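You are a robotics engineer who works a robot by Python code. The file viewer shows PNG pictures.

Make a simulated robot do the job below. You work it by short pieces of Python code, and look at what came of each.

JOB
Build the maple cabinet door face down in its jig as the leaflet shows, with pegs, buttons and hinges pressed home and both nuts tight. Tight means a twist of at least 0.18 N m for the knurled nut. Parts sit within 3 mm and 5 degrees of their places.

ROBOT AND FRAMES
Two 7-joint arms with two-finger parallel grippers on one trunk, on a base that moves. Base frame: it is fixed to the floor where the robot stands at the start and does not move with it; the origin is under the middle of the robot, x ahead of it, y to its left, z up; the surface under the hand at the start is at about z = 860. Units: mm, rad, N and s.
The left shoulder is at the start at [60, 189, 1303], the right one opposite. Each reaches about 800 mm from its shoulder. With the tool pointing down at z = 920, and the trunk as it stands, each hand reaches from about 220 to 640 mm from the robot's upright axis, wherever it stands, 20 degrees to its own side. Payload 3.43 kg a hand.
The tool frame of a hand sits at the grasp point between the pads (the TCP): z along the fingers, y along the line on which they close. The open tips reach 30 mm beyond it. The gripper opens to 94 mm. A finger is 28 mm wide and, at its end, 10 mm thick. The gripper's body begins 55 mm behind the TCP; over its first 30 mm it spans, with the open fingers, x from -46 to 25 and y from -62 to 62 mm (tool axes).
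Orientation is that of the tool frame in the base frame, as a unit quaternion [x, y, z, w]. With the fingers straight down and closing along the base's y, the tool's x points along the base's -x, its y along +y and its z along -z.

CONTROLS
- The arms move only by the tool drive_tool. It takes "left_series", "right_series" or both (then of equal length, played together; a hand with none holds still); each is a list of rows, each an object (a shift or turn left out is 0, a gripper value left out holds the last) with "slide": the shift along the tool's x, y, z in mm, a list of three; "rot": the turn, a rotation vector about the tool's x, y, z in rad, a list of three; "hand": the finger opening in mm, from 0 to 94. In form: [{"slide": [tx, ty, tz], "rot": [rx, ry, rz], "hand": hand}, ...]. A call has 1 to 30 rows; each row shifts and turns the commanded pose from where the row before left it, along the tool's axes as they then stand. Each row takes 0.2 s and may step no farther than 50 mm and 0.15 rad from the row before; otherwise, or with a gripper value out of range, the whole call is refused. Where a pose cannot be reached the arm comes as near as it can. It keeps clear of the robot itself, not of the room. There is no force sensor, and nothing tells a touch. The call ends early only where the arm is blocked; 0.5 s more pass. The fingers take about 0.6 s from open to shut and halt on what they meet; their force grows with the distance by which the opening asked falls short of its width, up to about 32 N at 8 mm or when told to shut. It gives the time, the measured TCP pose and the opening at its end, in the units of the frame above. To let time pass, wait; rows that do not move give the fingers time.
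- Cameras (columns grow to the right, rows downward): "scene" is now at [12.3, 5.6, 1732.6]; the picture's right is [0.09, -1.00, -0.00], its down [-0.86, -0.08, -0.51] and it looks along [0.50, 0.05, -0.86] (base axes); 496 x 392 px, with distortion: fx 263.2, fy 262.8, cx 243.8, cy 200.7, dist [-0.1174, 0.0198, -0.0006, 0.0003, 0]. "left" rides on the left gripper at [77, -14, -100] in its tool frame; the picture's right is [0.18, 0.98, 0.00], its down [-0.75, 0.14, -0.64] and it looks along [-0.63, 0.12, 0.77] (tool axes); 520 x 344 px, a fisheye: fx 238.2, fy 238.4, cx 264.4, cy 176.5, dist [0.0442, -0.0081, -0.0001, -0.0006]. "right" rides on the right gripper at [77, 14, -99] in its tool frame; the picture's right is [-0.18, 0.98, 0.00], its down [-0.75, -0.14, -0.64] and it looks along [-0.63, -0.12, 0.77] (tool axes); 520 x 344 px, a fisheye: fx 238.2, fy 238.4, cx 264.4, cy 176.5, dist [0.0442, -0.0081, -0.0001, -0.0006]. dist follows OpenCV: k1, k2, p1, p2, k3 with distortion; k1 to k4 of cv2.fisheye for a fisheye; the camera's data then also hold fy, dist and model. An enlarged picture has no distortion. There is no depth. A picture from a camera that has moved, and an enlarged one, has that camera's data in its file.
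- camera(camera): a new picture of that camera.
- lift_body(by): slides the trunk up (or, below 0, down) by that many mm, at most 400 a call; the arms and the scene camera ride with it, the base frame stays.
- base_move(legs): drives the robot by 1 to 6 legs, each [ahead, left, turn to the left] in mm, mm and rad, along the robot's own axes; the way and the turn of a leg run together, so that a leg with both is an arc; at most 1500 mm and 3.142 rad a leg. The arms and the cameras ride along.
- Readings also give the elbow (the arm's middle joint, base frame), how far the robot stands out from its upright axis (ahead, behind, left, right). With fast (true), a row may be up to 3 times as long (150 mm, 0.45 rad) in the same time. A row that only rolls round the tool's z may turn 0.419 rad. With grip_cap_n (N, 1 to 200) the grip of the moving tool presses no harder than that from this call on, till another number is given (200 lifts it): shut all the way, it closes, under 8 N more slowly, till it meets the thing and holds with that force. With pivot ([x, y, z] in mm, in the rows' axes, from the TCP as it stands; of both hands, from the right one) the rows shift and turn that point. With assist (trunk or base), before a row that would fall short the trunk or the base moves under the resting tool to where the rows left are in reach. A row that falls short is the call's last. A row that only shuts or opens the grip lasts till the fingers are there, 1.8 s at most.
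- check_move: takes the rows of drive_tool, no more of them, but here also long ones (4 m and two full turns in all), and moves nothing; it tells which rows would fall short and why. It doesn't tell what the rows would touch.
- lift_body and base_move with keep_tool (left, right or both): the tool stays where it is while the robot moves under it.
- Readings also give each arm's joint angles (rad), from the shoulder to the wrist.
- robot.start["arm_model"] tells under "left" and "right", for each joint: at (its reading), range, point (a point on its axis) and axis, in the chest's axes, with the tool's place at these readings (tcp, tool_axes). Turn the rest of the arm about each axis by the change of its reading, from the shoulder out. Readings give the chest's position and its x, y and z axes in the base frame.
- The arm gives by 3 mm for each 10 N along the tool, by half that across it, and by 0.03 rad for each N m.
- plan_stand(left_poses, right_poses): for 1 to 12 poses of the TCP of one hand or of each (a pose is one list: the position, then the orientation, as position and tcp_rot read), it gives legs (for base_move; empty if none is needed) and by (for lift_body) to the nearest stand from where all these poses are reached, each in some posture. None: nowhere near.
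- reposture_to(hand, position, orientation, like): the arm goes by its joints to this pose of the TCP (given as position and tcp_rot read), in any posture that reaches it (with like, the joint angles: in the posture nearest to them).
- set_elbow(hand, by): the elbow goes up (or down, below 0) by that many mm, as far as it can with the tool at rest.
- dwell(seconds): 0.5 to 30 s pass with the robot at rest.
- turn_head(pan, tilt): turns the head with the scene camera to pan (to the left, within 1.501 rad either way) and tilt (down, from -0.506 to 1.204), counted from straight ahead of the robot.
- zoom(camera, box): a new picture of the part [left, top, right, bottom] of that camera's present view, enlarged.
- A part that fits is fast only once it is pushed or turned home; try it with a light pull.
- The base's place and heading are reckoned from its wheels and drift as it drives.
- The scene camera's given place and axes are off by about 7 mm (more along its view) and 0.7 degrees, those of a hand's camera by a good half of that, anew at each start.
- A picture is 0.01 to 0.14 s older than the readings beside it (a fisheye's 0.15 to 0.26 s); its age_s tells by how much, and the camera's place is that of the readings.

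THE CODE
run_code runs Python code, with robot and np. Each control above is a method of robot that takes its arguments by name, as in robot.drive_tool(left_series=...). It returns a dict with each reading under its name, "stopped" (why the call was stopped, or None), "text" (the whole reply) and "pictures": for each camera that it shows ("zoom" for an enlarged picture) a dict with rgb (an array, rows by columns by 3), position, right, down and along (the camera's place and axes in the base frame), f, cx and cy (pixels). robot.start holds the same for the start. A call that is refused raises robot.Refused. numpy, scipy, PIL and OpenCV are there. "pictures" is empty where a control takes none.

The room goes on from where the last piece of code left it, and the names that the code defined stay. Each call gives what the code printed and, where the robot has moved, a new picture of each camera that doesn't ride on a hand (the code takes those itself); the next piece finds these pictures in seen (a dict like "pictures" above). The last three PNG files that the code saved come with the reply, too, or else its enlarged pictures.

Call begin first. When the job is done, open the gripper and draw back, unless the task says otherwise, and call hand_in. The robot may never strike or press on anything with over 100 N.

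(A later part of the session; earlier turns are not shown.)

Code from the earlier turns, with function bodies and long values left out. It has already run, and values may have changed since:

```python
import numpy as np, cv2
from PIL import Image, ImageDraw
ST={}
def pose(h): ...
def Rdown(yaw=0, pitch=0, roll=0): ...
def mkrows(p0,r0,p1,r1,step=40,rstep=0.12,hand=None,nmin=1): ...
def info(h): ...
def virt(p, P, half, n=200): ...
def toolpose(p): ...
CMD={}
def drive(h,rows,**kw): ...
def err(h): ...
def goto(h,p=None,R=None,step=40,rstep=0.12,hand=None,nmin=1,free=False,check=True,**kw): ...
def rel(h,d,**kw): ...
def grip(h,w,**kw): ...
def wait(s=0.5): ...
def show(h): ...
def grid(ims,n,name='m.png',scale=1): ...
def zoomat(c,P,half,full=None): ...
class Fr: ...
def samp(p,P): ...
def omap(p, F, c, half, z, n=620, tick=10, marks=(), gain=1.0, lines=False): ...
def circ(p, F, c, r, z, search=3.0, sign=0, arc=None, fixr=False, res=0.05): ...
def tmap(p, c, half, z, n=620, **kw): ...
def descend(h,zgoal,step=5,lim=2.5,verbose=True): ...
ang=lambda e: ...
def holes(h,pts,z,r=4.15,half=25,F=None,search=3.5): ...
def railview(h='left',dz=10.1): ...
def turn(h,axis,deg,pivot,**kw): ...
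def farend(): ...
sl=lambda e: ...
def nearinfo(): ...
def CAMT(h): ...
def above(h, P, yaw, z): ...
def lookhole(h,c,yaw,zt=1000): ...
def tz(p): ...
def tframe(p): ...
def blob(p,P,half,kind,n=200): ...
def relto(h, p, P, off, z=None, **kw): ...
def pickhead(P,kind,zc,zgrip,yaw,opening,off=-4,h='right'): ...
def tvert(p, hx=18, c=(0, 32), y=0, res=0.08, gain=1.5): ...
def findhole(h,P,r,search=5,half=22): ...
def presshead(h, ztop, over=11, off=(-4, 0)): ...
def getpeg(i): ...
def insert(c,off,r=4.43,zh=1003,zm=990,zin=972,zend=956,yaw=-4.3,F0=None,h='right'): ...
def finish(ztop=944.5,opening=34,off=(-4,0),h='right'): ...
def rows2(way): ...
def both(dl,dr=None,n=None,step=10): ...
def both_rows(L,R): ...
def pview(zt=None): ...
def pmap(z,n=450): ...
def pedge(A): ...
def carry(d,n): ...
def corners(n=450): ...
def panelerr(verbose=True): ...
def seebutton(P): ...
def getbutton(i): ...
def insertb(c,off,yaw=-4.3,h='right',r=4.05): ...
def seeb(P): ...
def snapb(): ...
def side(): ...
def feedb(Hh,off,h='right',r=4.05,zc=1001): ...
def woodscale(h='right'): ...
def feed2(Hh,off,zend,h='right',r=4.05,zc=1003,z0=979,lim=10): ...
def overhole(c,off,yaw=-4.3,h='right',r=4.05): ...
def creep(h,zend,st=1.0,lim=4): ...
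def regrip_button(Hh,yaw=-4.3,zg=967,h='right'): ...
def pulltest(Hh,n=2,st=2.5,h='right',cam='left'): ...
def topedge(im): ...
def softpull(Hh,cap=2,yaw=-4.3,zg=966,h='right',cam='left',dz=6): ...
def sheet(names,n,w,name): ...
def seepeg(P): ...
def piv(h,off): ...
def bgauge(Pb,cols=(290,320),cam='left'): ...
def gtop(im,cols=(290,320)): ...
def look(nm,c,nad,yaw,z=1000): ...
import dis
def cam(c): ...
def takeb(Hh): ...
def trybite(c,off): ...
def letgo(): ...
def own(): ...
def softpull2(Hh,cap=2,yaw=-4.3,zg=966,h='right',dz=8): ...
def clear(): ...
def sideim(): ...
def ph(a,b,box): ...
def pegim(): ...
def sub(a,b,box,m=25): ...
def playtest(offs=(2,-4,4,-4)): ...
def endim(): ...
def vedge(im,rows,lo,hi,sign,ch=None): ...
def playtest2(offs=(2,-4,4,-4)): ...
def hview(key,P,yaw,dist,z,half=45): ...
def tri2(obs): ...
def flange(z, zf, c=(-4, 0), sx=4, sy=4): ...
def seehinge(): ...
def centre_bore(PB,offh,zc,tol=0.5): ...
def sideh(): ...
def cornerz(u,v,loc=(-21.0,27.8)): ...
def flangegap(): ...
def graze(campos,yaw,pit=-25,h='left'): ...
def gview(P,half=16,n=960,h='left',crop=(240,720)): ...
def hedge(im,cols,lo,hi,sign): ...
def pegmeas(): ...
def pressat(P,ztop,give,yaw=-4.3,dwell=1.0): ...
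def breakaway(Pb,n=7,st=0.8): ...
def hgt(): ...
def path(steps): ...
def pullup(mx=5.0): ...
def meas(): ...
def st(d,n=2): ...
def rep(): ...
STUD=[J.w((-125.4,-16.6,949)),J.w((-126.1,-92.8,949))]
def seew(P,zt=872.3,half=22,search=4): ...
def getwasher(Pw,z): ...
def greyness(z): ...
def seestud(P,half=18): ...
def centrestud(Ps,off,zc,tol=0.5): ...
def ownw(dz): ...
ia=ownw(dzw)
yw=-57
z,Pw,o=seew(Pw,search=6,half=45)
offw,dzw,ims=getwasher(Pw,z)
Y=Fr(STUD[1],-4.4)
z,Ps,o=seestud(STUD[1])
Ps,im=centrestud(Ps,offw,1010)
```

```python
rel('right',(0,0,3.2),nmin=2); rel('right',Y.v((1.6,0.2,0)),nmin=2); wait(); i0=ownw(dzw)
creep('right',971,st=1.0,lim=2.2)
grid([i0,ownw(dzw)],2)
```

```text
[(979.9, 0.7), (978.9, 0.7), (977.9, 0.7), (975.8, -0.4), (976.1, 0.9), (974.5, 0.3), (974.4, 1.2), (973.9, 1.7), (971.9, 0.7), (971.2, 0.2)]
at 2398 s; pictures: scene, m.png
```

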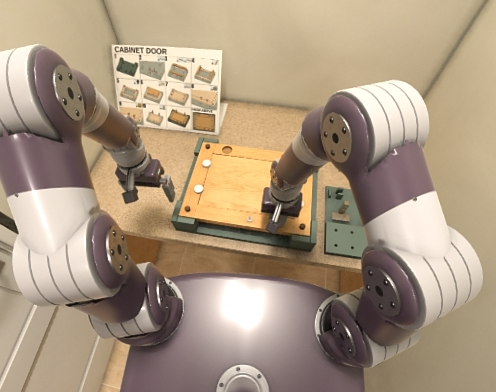

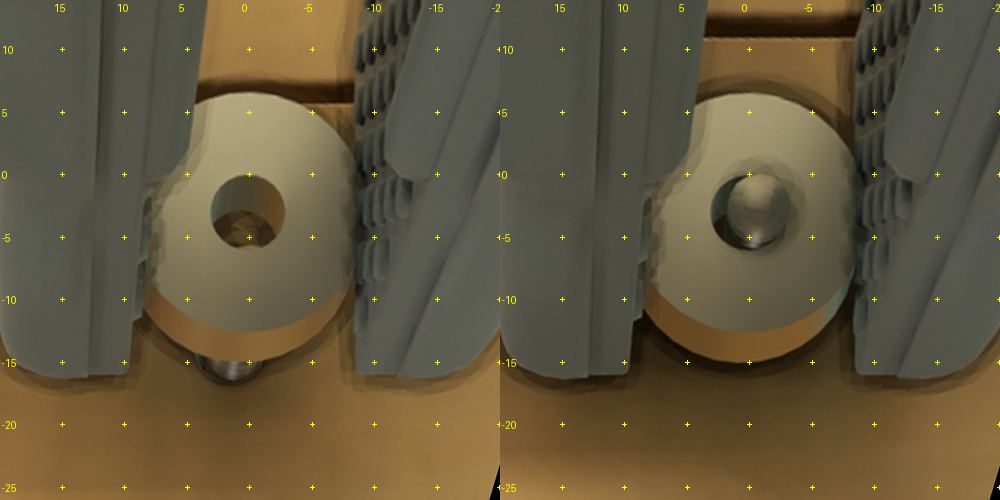

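```python
creep('right',964.5,st=2,lim=2.2)
grip('right',32); wait(); ia=ownw(dzw); goto('right',np.r_[CMD['right'][0][:2],1010],step=12,free=True)
def seen_(P,zt=879.5,half=24,search=4):
    z=zoomat('right',P,half); F=tframe(z); c=F.l(P)[:2]
    im=omap(z,F,c,20,zt,400,tick=1000).astype(np.float32); m=((im[...,0]+4)/(im[...,2]+4)>2.6).astype(np.uint8); m[:14,:]=0; m[:,:26]=0
    m=cv2.morphologyEx(m,cv2.MORPH_CLOSE,np.ones((9,9),np.uint8)); n,l,s_,cc=cv2.connectedComponentsWithStats(m); k=l[200,120] if l[200,120] else 1+np.argmax(s_[1:,4])
    x0,y0,w,h,_=s_[k]; cy=c[1]-(x0+w/2-200)*0.1; cx=c[0]-(y0-200)*0.1-w*0.05
    return z,F.w((cx,cy,zt)),np.round([cx,cy,w*0.1,h*0.1],2)
Pn=np.array([420.5,-336.7,879.5]); yw=10.7
goto('right',np.r_[Pn[:2],1000],Rdown(yw),hand=38,free=True); goto('right',np.r_[Pn[:2],960],free=True); wait(); info('right')
z,Pn,o=seen_(Pn); print(o,Pn)
grid([ia,tmap(z,(0,0),22,879.5,500,tick=5,marks=[(o[0],o[1],o[2]/2)])],2)
```

```text
[(969.5, 0.5), (967.9, 0.9), (963.7, -1.3), (963.8, -0.7)]
   q [0.536, 0.681, 0.436, 1.34, 0.0, 0.681, -0.728] elbow [251.6, -232.2, 1355.9] chest [-27.3, 88.0, 1191.7] out [508.0, 242.0, 339.0, 474.0]
[-1.74 -0.37 25.5  25.8 ] [ 420.8  -336.39  879.5 ]
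at 2409 s; pictures: scene, m.png
```

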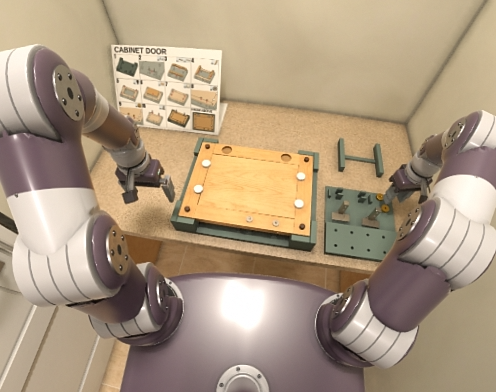

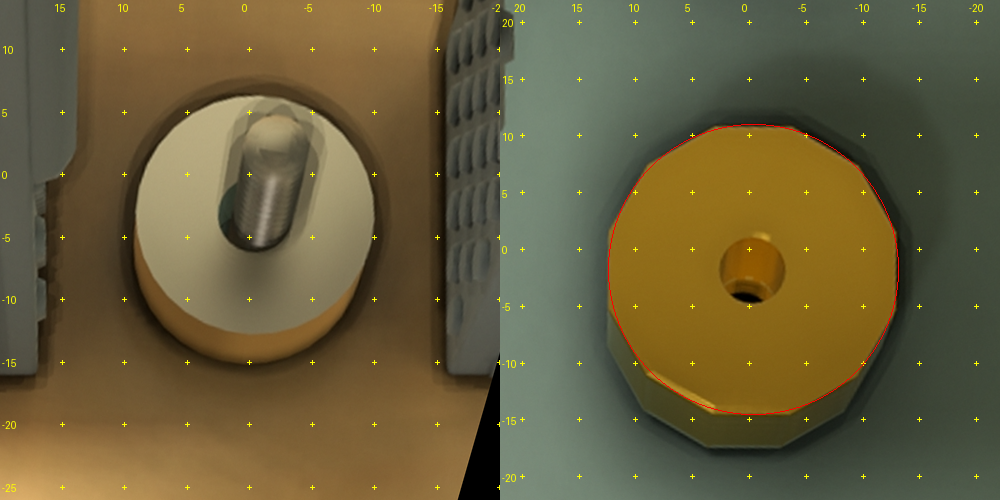

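```python
def nutfit(z,zt,c,af=25.7):
    F=tframe(z); q=dict(z); f=z['rgb'].astype(np.float32); g=np.clip((f[...,0]-f[...,2])/(f.sum(2)+20)*500,0,255).astype(np.uint8); q['rgb']=np.dstack([g,g,g])
    im=omap(q,F,c,20,zt,800,tick=1000)[...,0].astype(np.float32); im[:14]=im[14]; 
    def pk(v,lo,hi,s):
        d=np.gradient(cv2.GaussianBlur(v[:,None],(0,0),2)[:,0])*s; i=lo+np.argmax(d[lo:hi]); w=d[i-5:i+6].clip(0); return (w*np.arange(i-5,i+6)).sum()/w.sum()
    top=pk(im[:,360:440].mean(1),80,220,1); row=im[380:450].mean(0); l=pk(row,80,220,1); r=pk(row,580,720,-1)
    return np.round([c[0]+(399.5-top)*0.05,c[1]+(399.5-(l+r)/2)*0.05,(r-l)*0.05],2)
zA=z; print(tz(zA),nutfit(zA,879.5,(-1.7,-0.4)),zA['position'])
relto('right',z,Pn,(0,0),918,step=11); wait()
zB=zoomat('right',Pn,24); print(tz(zB),nutfit(zB,879.5,(0,0)),zB['position'])
for zt in (876,877,878,879.5):
    a=nutfit(zA,zt,(-1.7,-0.4)); b=nutfit(zB,zt,(0,0)); print(zt,a,b,tframe(zA).w((a[0],a[1],zt)),tframe(zB).w((b[0],b[1],zt)))
grid([tmap(zB,(0,0),22,877.5,600,tick=5)],1)
```

```text
960.136732998528 [11.02 -0.31 25.54] [ 340.63 -335.36 1070.63]
918.0613247416643 [13.25  0.37 25.36] [ 337.94 -336.19 1028.63]
876 [12.7  -0.58 25.98] [15.45 -0.01 25.8 ] [ 435.03 -333.94  876.  ] [ 434.83 -333.32  876.  ]
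877 [12.21 -0.5  25.85] [14.81  0.09 25.68] [ 434.54 -333.95  877.  ] [ 434.18 -333.34  877.  ]
878 [11.75 -0.43 25.71] [14.19  0.21 25.55] [ 434.07 -333.97  878.  ] [ 433.55 -333.34  878.  ]
879.5 [11.02 -0.31 25.54] [13.25  0.37 25.36] [ 433.33 -333.98  879.5 ] [ 432.6  -333.36  879.5 ]
at 2411 s; pictures: scene, m.png
```

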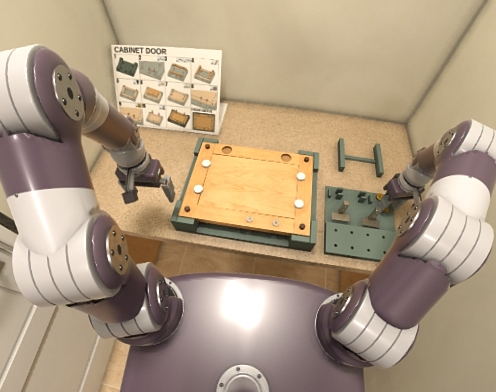

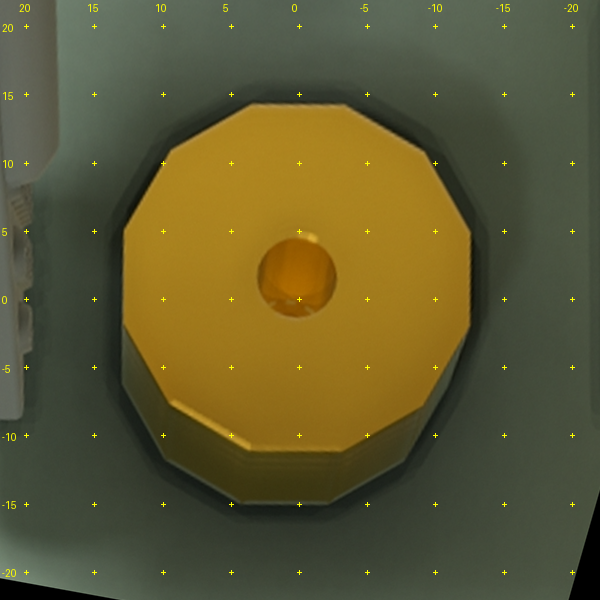

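```python
ZN=876.4
def roll(h,deg,step=0.4,dz=0,**kw):
    # pure roll; deg>0 = clockwise seen from above (tightening)
    n=max(1,int(np.ceil(abs(np.radians(deg))/step))); rows=[{'rot':[0,0,float(np.radians(deg)/n)]} for _ in range(n)]
    if dz: 
        for r_ in rows: r_['slide']=[0,0,float(-dz/n)]
    for i in range(0,n,30): drive(h,rows[i:i+30],**kw)
def nutc(P,zt):
    z=zoomat('right',P,24); F=tframe(z); a=nutfit(z,zt,F.l(P)[:2]); return z,np.array([a[0]-a[2]/2,a[1]]),a[2]
print(CMD['right'][0],pose('right')[0]); print(dis.dis(drive) if False else '')
z0_,c0_,w0_=nutc(Pn,ZN); print(c0_,w0_)
roll('right',180); wait(); show('right'); info('right')
z1_,c1_,w1_=nutc(Pn,ZN); print(c1_,w1_,'axis',(c0_+c1_)/2)
roll('right',-180); wait(); show('right')
z2_,c2_,w2_=nutc(Pn,ZN); print(c2_,w2_,'axis',(c2_+c1_)/2)
grid([tmap(z,(0,0),22,ZN,500,tick=5) for z in (z0_,z1_,z2_)],3)
```

```text
[ 418.89 -337.21  918.  ] [ 419.6 -336.8  920.2]

[2.26 0.06] 25.87
right [ 420.  -337.1  919.7] ypr [-169.22   -0.22   -0.14] gap 38.4 err [1.11 0.11 1.7 ] [0.12 0.24 0.1 ] t 2413.5
   q [0.541, 0.766, 0.469, 1.293, -0.005, 0.616, 2.412] elbow [262.1, -242.2, 1330.4] chest [-27.3, 88.0, 1191.7] out [556.0, 242.0, 339.0, 475.0]
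[ 1.7 -1.3] 26.02 axis [ 1.98 -0.62]
right [ 418.4 -337.8  918.5] ypr [10.78  0.11  0.01] gap 38.4 err [-0.49 -0.59  0.5 ] [0.02 0.12 0.1 ] t 2416.0
[2.57 0.81] 26.17 axis [ 2.14 -0.24]
at 2416 s; pictures: scene, m.png
```

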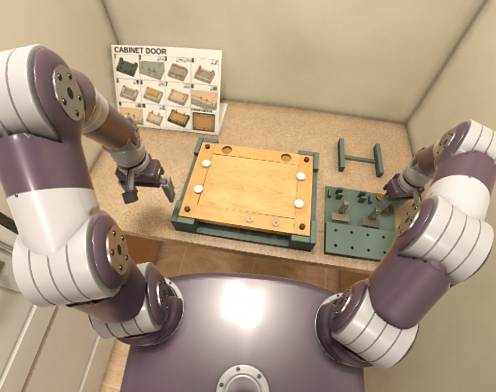

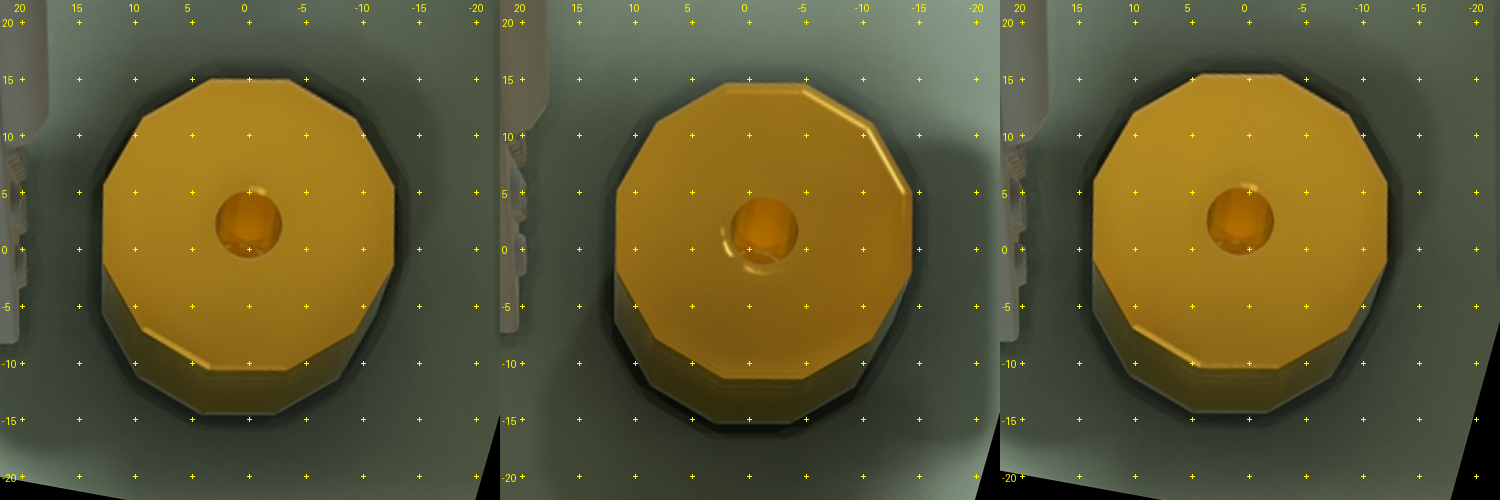

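```python
def toolim(z,D,half=20,res=0.05,c=(0,0),raw=False):
    t,R=toolpose(z); a=np.arange(-half,half,res)+res/2; X,Yy=np.meshgrid(c[0]-a,c[1]-a,indexing='ij')
    Pw_=t+R.apply(np.stack([-X,Yy,np.full_like(X,D)],-1).reshape(-1,3)); im,_=samp(z,Pw_.reshape(X.shape+(3,))); return im
CX=CAMT('right'); print(CX)
def nuttool(z,D):
    f=toolim(z,D).astype(np.float32); im=(f[...,0]-f[...,2])/(f.sum(2)+20)
    def pk(v,lo,hi,s):
        d=np.gradient(cv2.GaussianBlur(v[:,None],(0,0),2)[:,0])*s; i=lo+np.argmax(d[lo:hi]); w=d[i-5:i+6].clip(0); return (w*np.arange(i-5,i+6)).sum()/w.sum()
    top=pk(im[:,370:430].mean(1),40,240,1); cx=int(top+258); row=im[cx-25:cx+35].mean(0); l=pk(row,60,220,1); r=pk(row,580,740,-1)
    w=(r-l)*0.05; x=(399.5-top)*0.05-w/2; y=(399.5-(l+r)/2)*0.05; s=25.4/w
    return np.round([-CX[0]+(x+CX[0])*s, CX[1]+(y-CX[1])*s, CX[2]+(D-CX[2])*s],2)
for z in (z0_,z1_,z2_): print(nuttool(z,41), tz(z))
```

```text
[  80.34   15.34 -110.5 ]
[ 0.67  0.33 38.71] 918.0613247416643
[-1.06 -0.69 38.64] 919.5724149068619
[ 0.13  1.24 37.51] 918.5028522752737
at 2416 s; pictures: none, as the robot has not moved
```

```python
AX=np.array([-0.3,0.05])
def tshift(h,d,dz=0):
    p_,r_=CMD[h]; v=r_.apply([-d[0],d[1],0]); v[2]=dz; drive(h,mkrows(p_,r_,p_+v,r_,step=5,nmin=2)); wait()
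def looknut(D):
    t,R=pose('right'); z=zoomat('right',t+R.apply([0,0,D]),24); return z,nuttool(z,D)
def centrenut(D,tol=0.45,n=6):
    for k in range(n):
        z,c=looknut(D); print('  nut',c); d=c[:2]-AX
        if np.hypot(*d)<tol or k==n-1: return z,c
        tshift('right',d*(1 if np.hypot(*d)>1.5 else 0.8))
z,c=looknut(38); tshift('right',c[:2]-AX,-(c[2]-20.5))
z,c=centrenut(20.5)
if abs(c[2]-20.5)>0.8: tshift('right',(0,0),-(c[2]-20.5)); z,c=centrenut(20.5)
show('right'); grid([toolim(z,c[2]).astype(np.uint8)],1)
```

```text
nut [ 0.19  0.02 21.05]
  nut [ 0.24  0.01 21.13]
  nut [ 0.21 -0.6  21.29]
  nut [-1.43  0.32 20.92]
  nut [-1.3  -0.13 20.97]
  nut [-0.35  0.33 20.69]
right [ 420.4 -336.7  902.1] ypr [10.78  0.11  0.01] gap 38.4 err [ 1.83 -0.18  0.79] [0.02 0.12 0.1 ] t 2422.8
at 2423 s; pictures: scene, m.png
```

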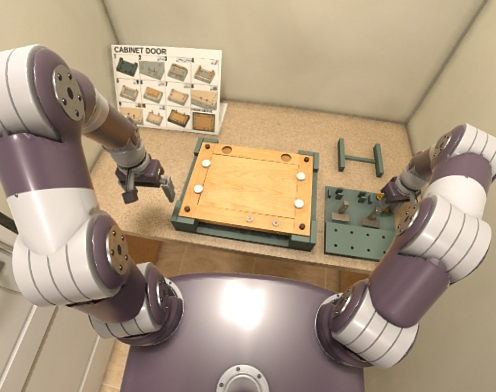

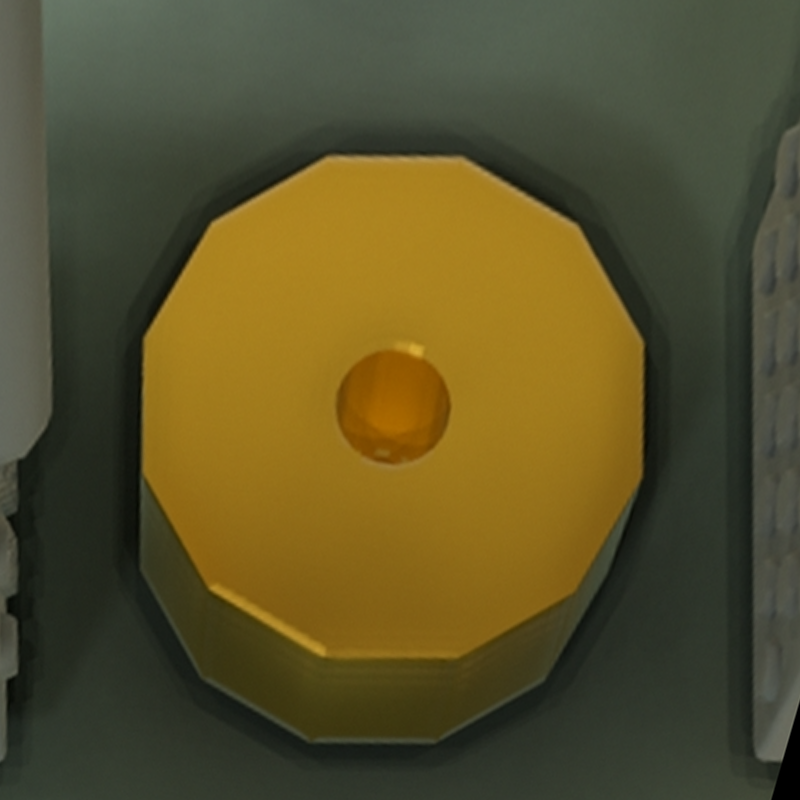

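```python
grip('right',0); wait(); show('right')
rel('right',(0,0,12),step=4); goto('right',np.r_[CMD['right'][0][:2],1025],step=25,free=True); wait()
z,c=looknut(20.7); print(c); i0=toolim(z,20.7,res=0.08).astype(np.uint8)
Y=Fr(STUD[0],-4.4)
goto('right',Y.w((0.3,0,1030)),Rdown(-4.4),free=True); wait(); info('right')
z,Ps,o=seestud(STUD[0]); print(o)
grid([i0,tmap(z,(-6,0),14,948,500,tick=5,marks=[(o[0],o[1],2.5)])],2)
```

```text
right [ 420.2 -336.8  902.1] ypr [10.78  0.1   0.12] gap 24.4 err [ 1.63 -0.28  0.79] [0.13 0.13 0.1 ] t 2424.0
[18.51 -4.78 47.87]
   q [-0.632, 0.216, 0.548, 1.775, -0.005, 0.604, 0.707] elbow [165.6, -0.7, 1438.4] chest [-28.9, 89.4, 1192.4] out [399.0, 242.0, 340.0, 279.0]
[ 0.61 -0.3   2.45  0.1   0.95]
at 2431 s; pictures: scene, m.png
```

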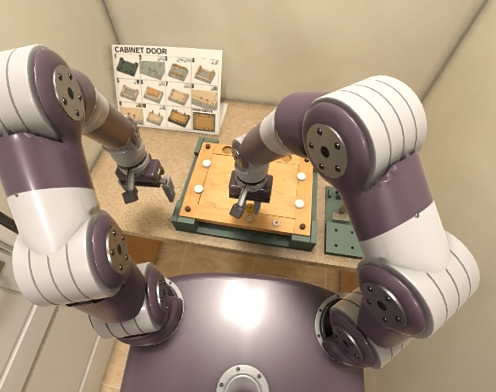

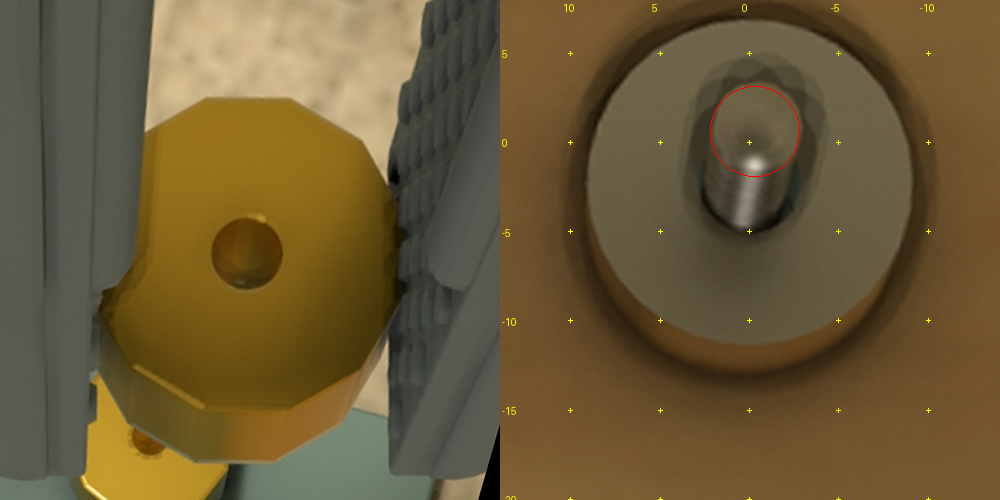

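```python
goto('left',[400,430,1040],Rdown(-45),hand=10,free=True)
graze([322,490,966],-45)
def seestud(P,half=18):
    z=zoomat('right',P+[0,0,-4],half); F=tframe(z); c=F.l(P)[:2]; best=None
    for dx in (-2,0,2):
        for dy in (-2,0,2):
            o=circ(z,F,c+[dx,dy],2.45,948,search=1.6,sign=-1,arc=(-85,85),fixr=True)
            if o is not None and (best is None or o[4]-o[3]>best[4]-best[3]): best=o
    return z,F.w((best[0],best[1],949)),best
offn=(-0.3,0.15)
Ps,im=centrestud(Ps,offn,1018)
def sides(P,half=26,n=800):
    z=zoomat('left',P,half+3); return virt(z,P,half,n)['rgb']
rel('right',(0,0,988-CMD['right'][0][2]),step=4); wait(); show('right')
grid([np.array(Image.fromarray(im).resize((800,800))),sides(Ps+[0,0,4])],2)
```

```text
tcp [417.58 415.18 907.18]
   q [0.559, 0.585, 0.723, 1.463, 1.047, 0.497, -2.306] elbow [246.4, 410.0, 1334.0] chest [-28.5, 89.8, 1192.4] out [479.0, 242.0, 436.0, 279.0]
  stud [0.44 0.26 2.45 0.01 1.  ]
  stud [-0.17  0.27  2.45  0.04  1.  ]
right [316.6 106.  988.6] ypr [-4.36  0.11 -0.23] gap 24.4 err [1.02 1.26 0.6 ] [-0.15  0.08  0.03] t 2441.5
at 2441 s; pictures: scene, m.png
```

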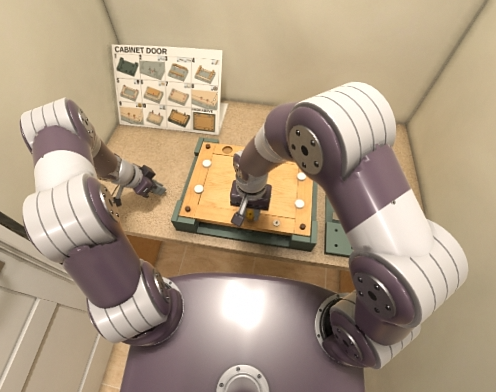

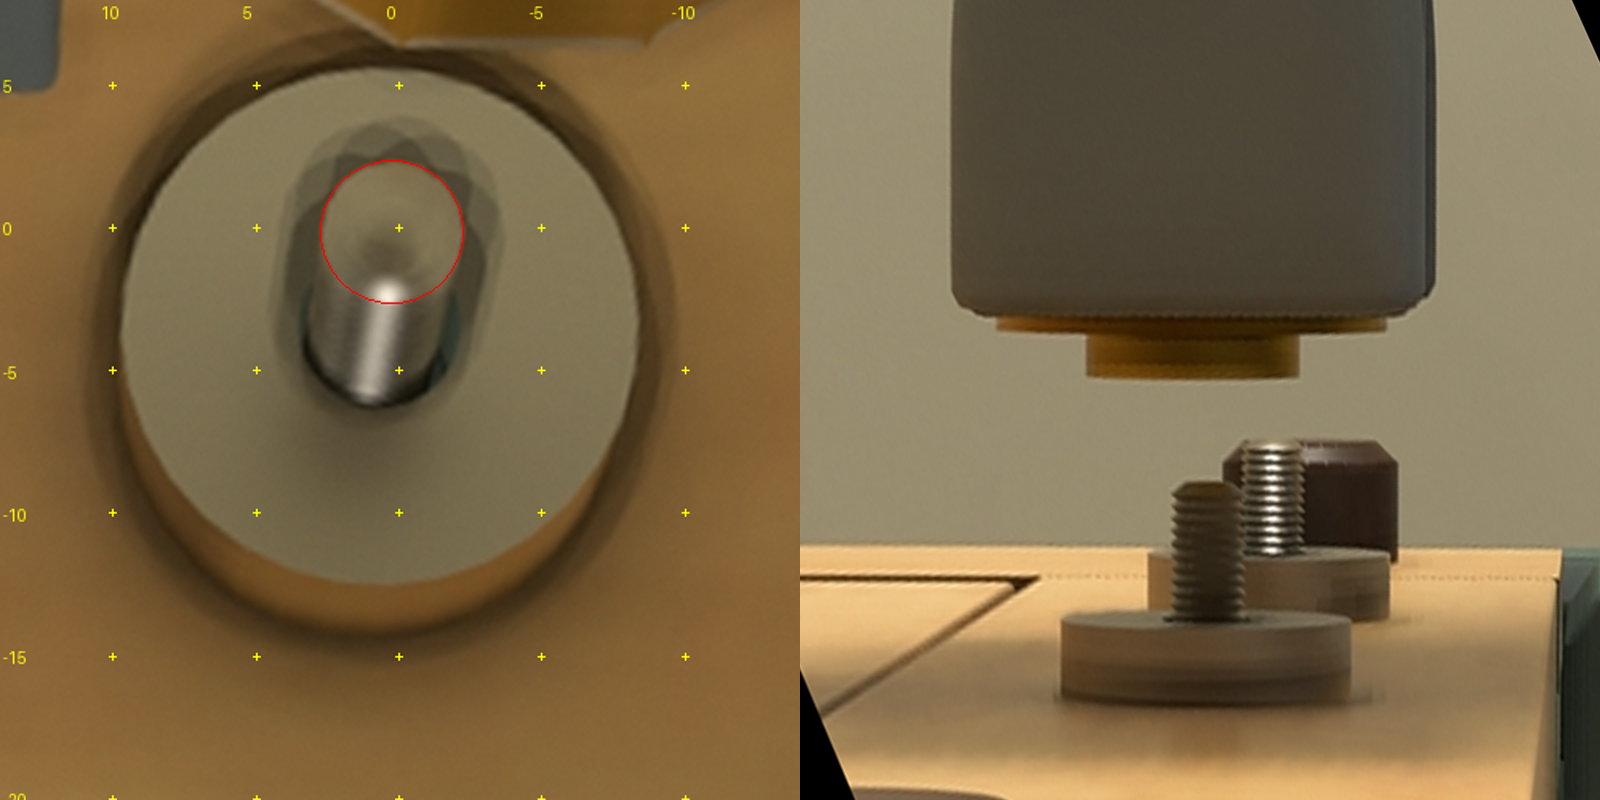

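```python
PSV=Ps+[0,0,4]
def hubmeas(P=None):
    im=sides(PSV); f=im.astype(np.float32); m=((f[...,0]+3)/(f[...,2]+3)>3.4)&(f[...,1]/(f[...,0]+1)>0.5)&(f[...,1]/(f[...,0]+1)<0.85)
    m=cv2.morphologyEx(m.astype(np.uint8),cv2.MORPH_OPEN,np.ones((5,41),np.uint8)); m[:,:150]=0; m[:,650:]=0; m[660:]=0
    rows=np.where(m.sum(1)>150)[0]
    if not len(rows): return im,None
    b=rows.max(); xs=np.where(m[b-8])[0]; return im,(float((xs.min()+xs.max())/2),int(b),int(xs.max()-xs.min()))
ims=[]
rel('right',(-0.9,0,-3),nmin=3); wait(); im,m=hubmeas(); print(m); ims.append(im)
grid(ims,1)
```

```text
(417.0, 425, 198)
at 2443 s; pictures: scene, m.png
```

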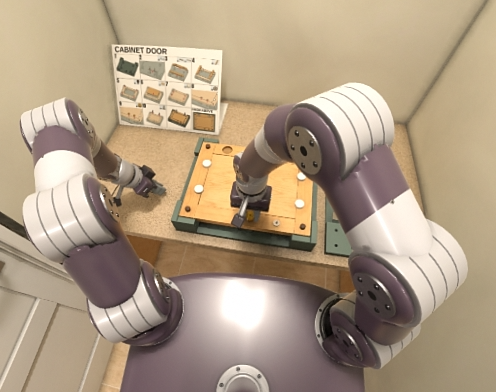

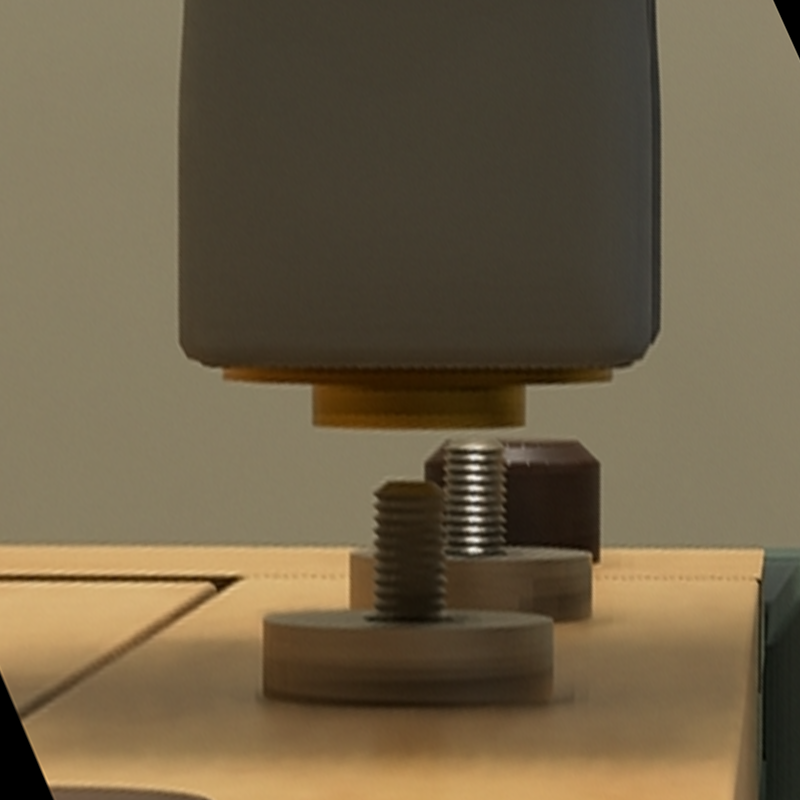

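```python
rel('right',(0.3,0,-1.5),nmin=2); wait(); ims=[]
for k in range(9):
    st(-1.2); im,m=hubmeas(); e=err('right')[0]; print(pose('right')[0][2],e,m)
    if e[2]>2.3: break
t,R=pose('right'); z=zoomat('right',t+R.apply([6,0,30]),28)
grid([im,toolim(z,20.7,half=26,res=0.065).astype(np.uint8)],2)
```

```text
984.7 [-0.58 -0.04  2.4 ] (414.0, 460, 198)
at 2445 s; pictures: scene, m.png
```

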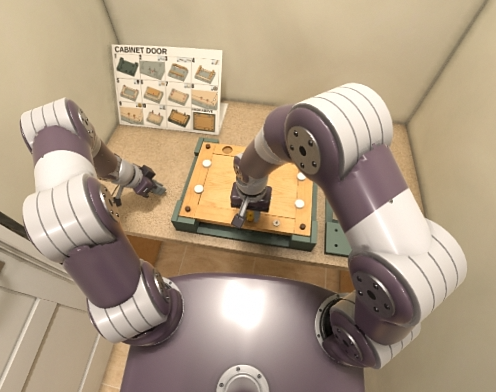

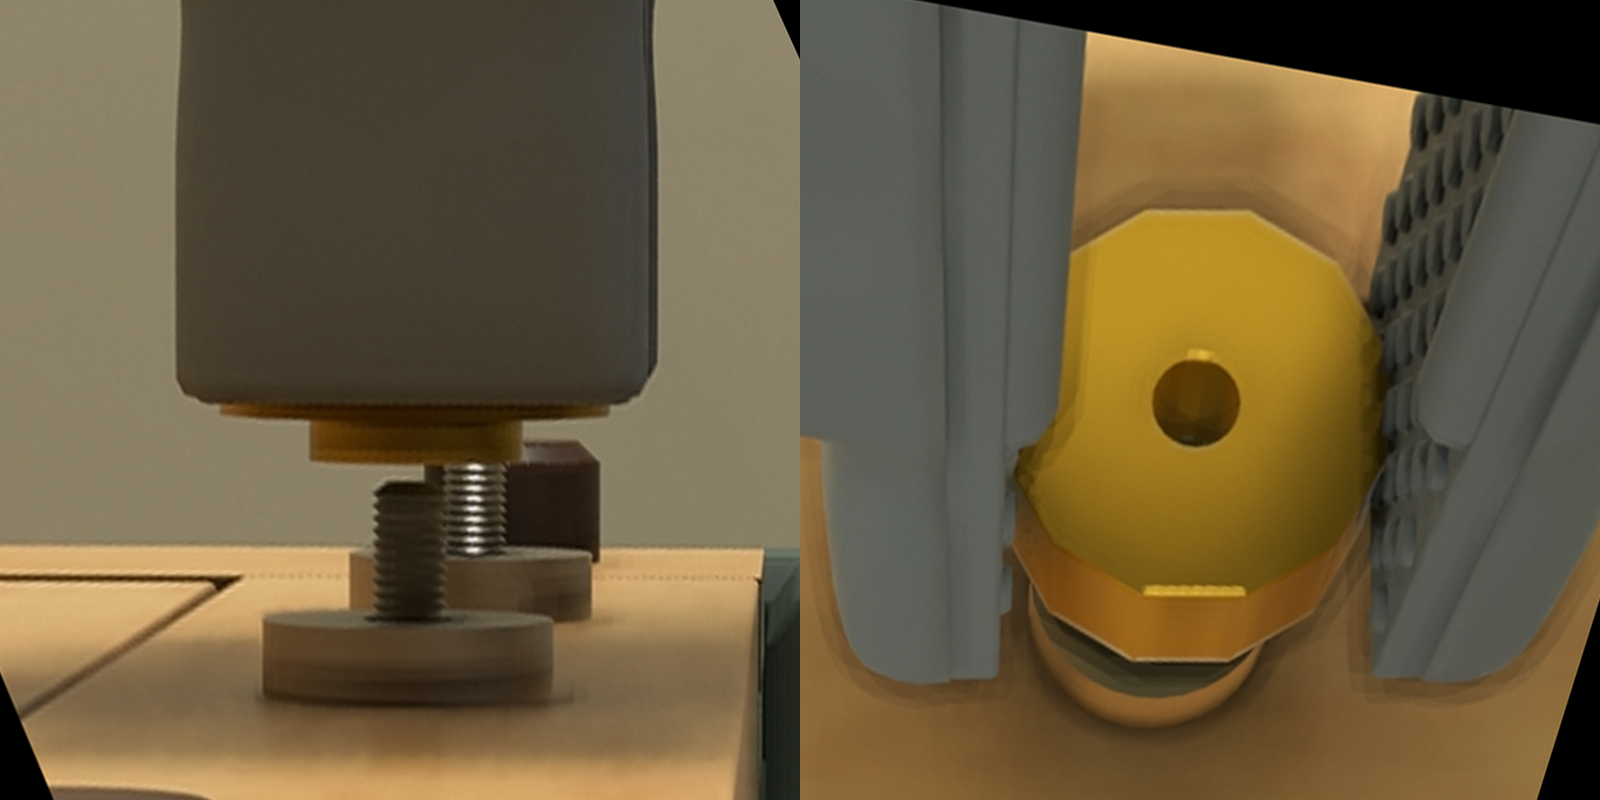

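```python
tshift('right',(0.3,1.2))
def feednut(n=8,stp=1.2):
    im,m0=hubmeas(); z0=CMD['right'][0][2]; print(m0)
    for k in range(n):
        st(-stp); im,m=hubmeas(); lag=(z0-CMD['right'][0][2])-(m[1]-m0[1])*0.065; print(pose('right')[0][2],err('right')[0],m,round(lag,1))
        if lag>2.0: break
    t,R=pose('right'); z=zoomat('right',t+R.apply([6,0,30]),28)
    return [im,toolim(z,20.7,half=26,res=0.065).astype(np.uint8)]
grid(feednut(),2)
```

```text
(415.5, 458, 199)
981.9 [-0.67 -0.51  0.8 ] (412.0, 473, 198) 0.2
981.6 [-0.57 -0.71  1.7 ] (411.5, 492, 199) 0.2
978.1 [-0.87 -1.41 -0.6 ] (406.5, 525, 199) -0.8
978.4 [-0.17 -0.11  0.9 ] (406.5, 537, 201) -0.3
977.9 [-0.07 -0.21  1.6 ] (415.5, 554, 201) -0.2
976.9 [-0.57 -0.41  1.8 ] (406.0, 578, 202) -0.6
976.9 [-0.57 -0.31  3.  ] (404.5, 579, 201) 0.5
976.9 [-0.57 -0.31  4.2 ] (409.5, 579, 203) 1.7
at 2455 s; pictures: scene, m.png
```

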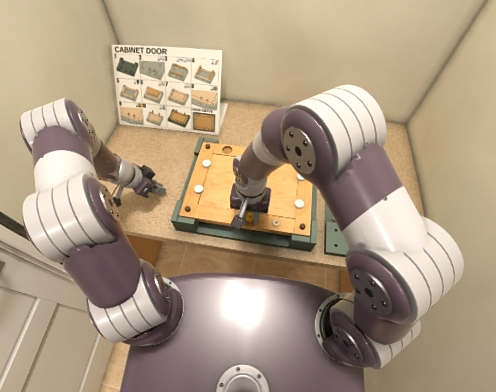

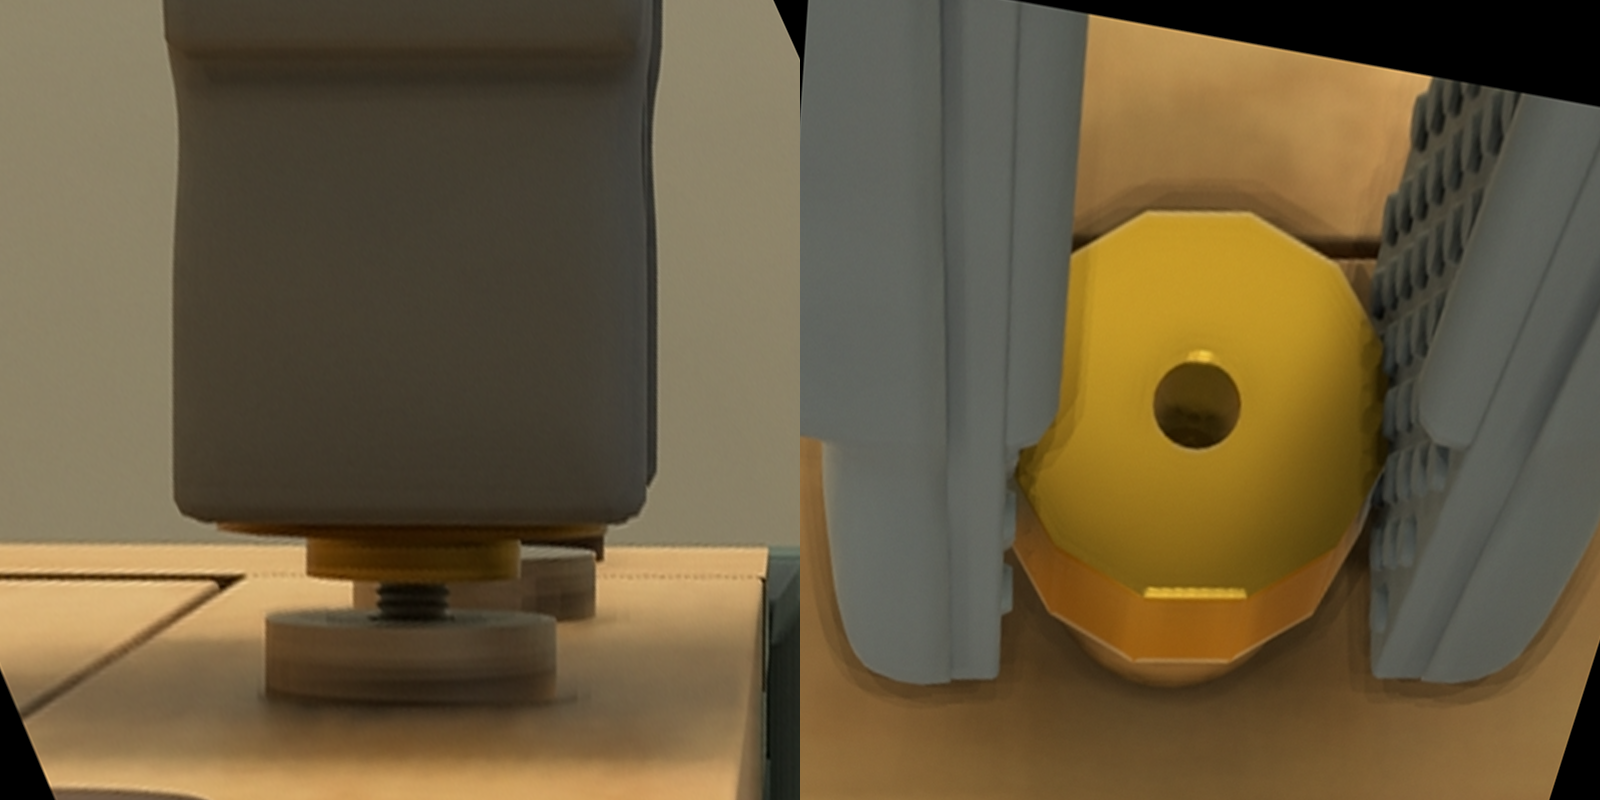

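```python
st(1.0); im0,m0=hubmeas(); print(m0); info('right')
roll('right',120,step=0.25,dz=-0.3); wait(); show('right'); info('right'); im1,m1=hubmeas(); print(m1)
grid([im0,im1],2)
```

```text
(405.5, 578, 201)
   q [-0.632, 0.326, 0.616, 1.738, -0.009, 0.464, 0.71] elbow [192.0, 19.1, 1408.6] chest [-28.0, 89.2, 1192.0] out [479.0, 242.0, 437.0, 280.0]
right [316.1 105.5 975.6] ypr [-124.46   -0.05    0.1 ] gap 24.4 err [ 0.73 -0.41  2.2 ] [-0.02 -0.1  -0.08] t 2458.8
   q [-0.63, 0.325, 0.616, 1.738, -0.003, 0.461, 2.8] elbow [192.5, 18.3, 1409.5] chest [-27.9, 90.2, 1192.2] out [479.0, 242.0, 437.0, 279.0]
(408.0, 583, 202)
at 2459 s; pictures: scene, m.png
```

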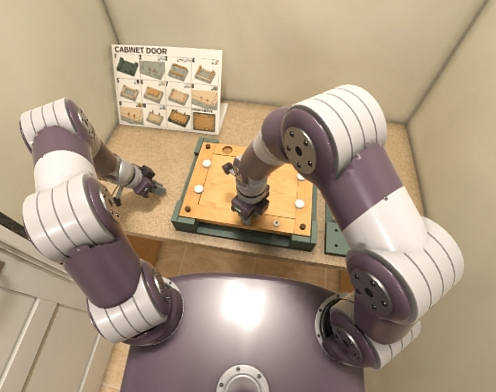

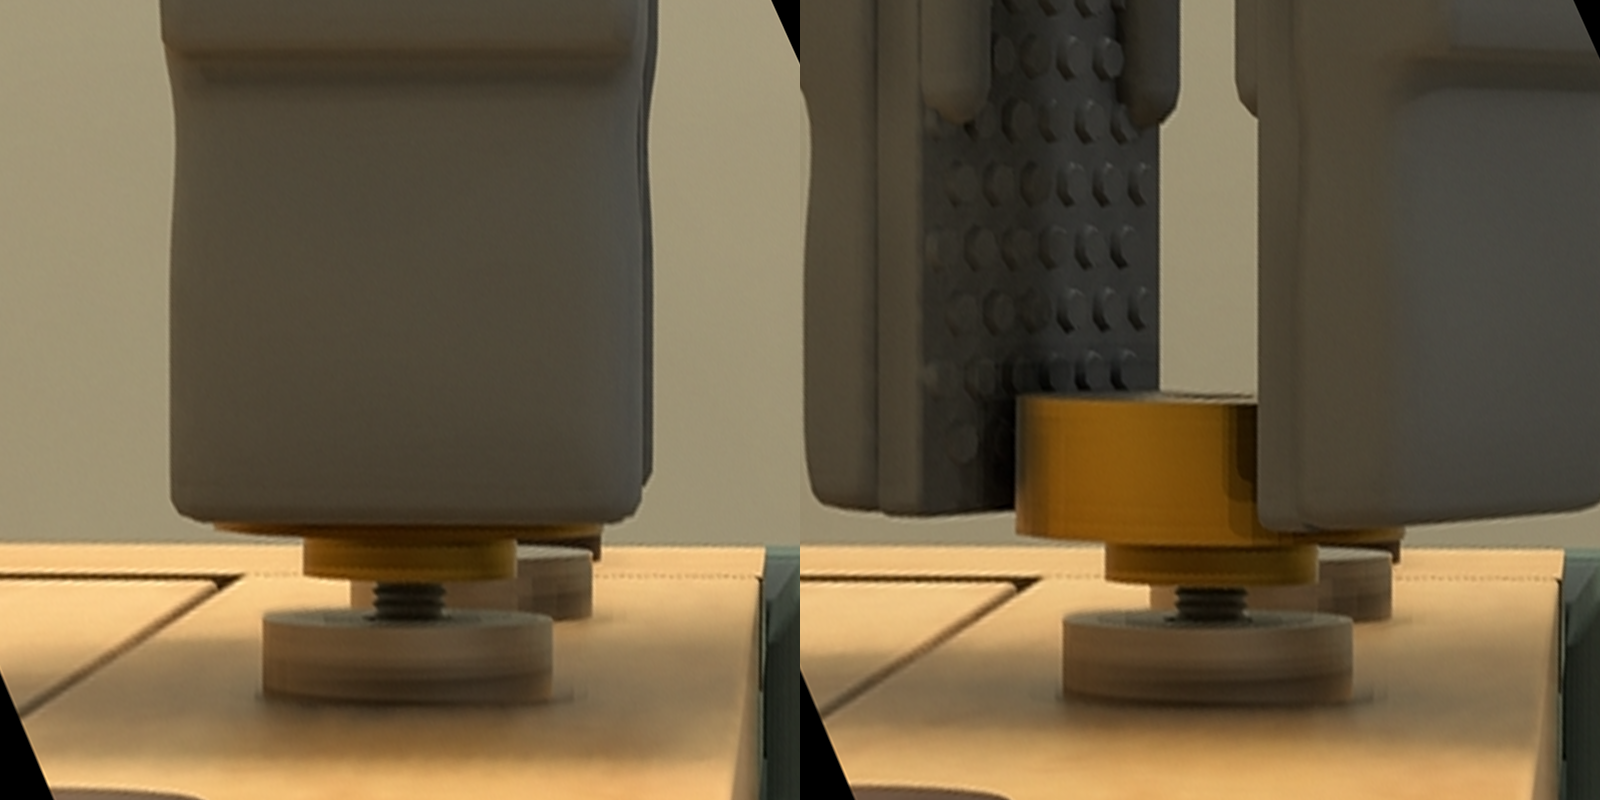

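```python
def twist(): return round(float(err('right')[1][2]),2)
def cycle(cap=14,deg=300,seg=60,push=1.0,pitch=0.8,back=None,side=True,limit=0.9):
    e=err('right')[0][2]; st(min(max(e,0),2.5)); grip('right',34,grip_cap_n=200); wait(0.3)
    roll('right',-(back or deg)); wait()
    z,c=looknut(20.7); 
    if np.hypot(*(c[:2]-AX))>0.7 or abs(c[2]-20.7)>1.0:
        tshift('right',(c[:2]-AX)*0.8,-(c[2]-20.7)); z,c2=looknut(20.7); print(' nut',c,'->',c2)
    else: print(' nut',c)
    grip('right',0,grip_cap_n=cap); wait(0.5); st(-push); t0=twist(); log=[]
    for k in range(int(deg/seg)):
        roll('right',seg,step=0.22,dz=-pitch*seg/360); wait(0.3); m=hubmeas()[1] if side else None
        log.append((twist(),float(ST['right_finger_gap']),m[1] if m else None))
        if abs(log[-1][0]-t0)>limit: break
    print(' ',t0,log,err('right')[0],'q7',ST['right_joint angles'][6])
    return log
for k in range(2): cycle()
grid([hubmeas()[0]],1)
```

```text
Traceback (most recent call last):
  File "code232", line 17, in <module>
    for k in range(2): cycle()
                       ~~~~~^^
  File "code232", line 4, in cycle
    e=err('right')[0][2]; st(min(max(e,0),2.5)); grip('right',34,grip_cap_n=200); wait(0.3)
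                                                                                  ~~~~^^^^^
Refused: 0.3 is not a number from 0.5 to 30
at 2461 s; pictures: scene
```

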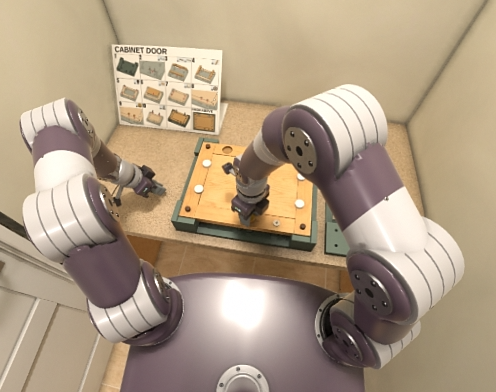

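```python
def cycle(cap=14,deg=300,seg=60,push=1.0,pitch=0.8,back=None,side=True,limit=0.9,first=False):
    if not first:
        e=err('right')[0][2]; st(min(max(e,0),2.0))
    grip('right',34,grip_cap_n=200); wait()
    if back!=0: roll('right',-(back or deg)); wait()
    z,c=looknut(20.7); 
    if np.hypot(*(c[:2]-AX))>0.7 or abs(c[2]-20.7)>1.0:
        assert np.hypot(*(c[:2]-AX))<4 and abs(c[2]-20.7)<4,c
        tshift('right',(c[:2]-AX)*0.8,-(c[2]-20.7)); z,c2=looknut(20.7); print(' nut',c,'->',c2)
    else: print(' nut',c)
    grip('right',0,grip_cap_n=cap); wait(0.5); st(-push); t0=twist(); log=[]
    for k in range(int(deg/seg)):
        roll('right',seg,step=0.22,dz=-pitch*seg/360); wait(); m=hubmeas()[1] if side else None
        log.append((twist(),float(ST['right_finger_gap']),m[1] if m else None))
        if abs(log[-1][0]-t0)>limit: break
    print(' ',t0,log,err('right')[0],'q7',ST['right_joint angles'][6])
    return log
cycle(first=True); cycle()
grid([hubmeas()[0]],1)
```

```text
Traceback (most recent call last):
  File "code233", line 19, in <module>
    cycle(first=True); cycle()
    ~~~~~^^^^^^^^^^^^
  File "code233", line 9, in cycle
    assert np.hypot(*(c[:2]-AX))<4 and abs(c[2]-20.7)<4,c
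           ^^^^^^^^^^^^^^^^^^^^^^^^^^^^^^^^^^^^^^^^^^^^
AssertionError: [-14.26   0.98   3.56]
at 2465 s; pictures: scene, 5509_zoom.png
```

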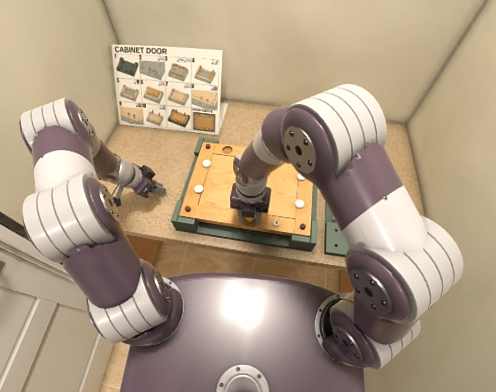

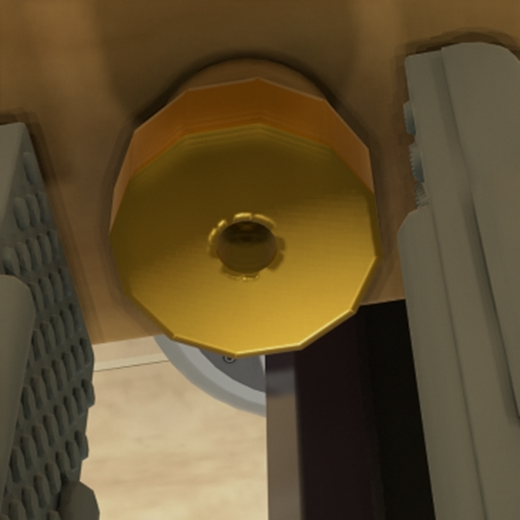

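```python
def nuttool(z,D):
    f=toolim(z,D).astype(np.float32); im=(f[...,1]-f[...,2])/(f[...,1]+f[...,2]+10); m=(cv2.GaussianBlur(im,(0,0),2)>0.53).astype(np.uint8)
    m=cv2.morphologyEx(m,cv2.MORPH_CLOSE,np.ones((15,15),np.uint8)); n,l,s_,cc=cv2.connectedComponentsWithStats(m); k=1+np.argmax(s_[1:,4]); m=l==k
    top=np.median([np.argmax(m[:,j]) for j in range(375,425)]); cx=int(top+254)
    L=np.median([np.argmax(m[i]) for i in range(cx-30,cx+30)]); Rr=np.median([800-np.argmax(m[i,::-1]) for i in range(cx-30,cx+30)])
    w=(Rr-L)*0.05; x=(400-top)*0.05-w/2; y=(400-(L+Rr)/2)*0.05; s=25.4/w
    return np.round([-CX[0]+(x+CX[0])*s, CX[1]+(y-CX[1])*s, CX[2]+(D-CX[2])*s],2)
print([nuttool(z,39) for z in (z0_,z1_,z2_)])
z,c=looknut(20.7); print(c); info('right')
grid([toolim(z,20.7).astype(np.uint8),hubmeas()[0]],2)
```

```text
[array([ 3.04, -0.08, 43.55]), array([ 0.35, -1.02, 41.85]), array([ 2.23,  0.87, 42.  ])]
[17.38 -2.96 67.  ]
   q [-0.628, 0.33, 0.609, 1.74, 0.003, 0.468, -2.445] elbow [194.2, 15.2, 1410.9] chest [-28.3, 90.2, 1192.2] out [479.0, 242.0, 437.0, 279.0]
at 2465 s; pictures: m.png
```

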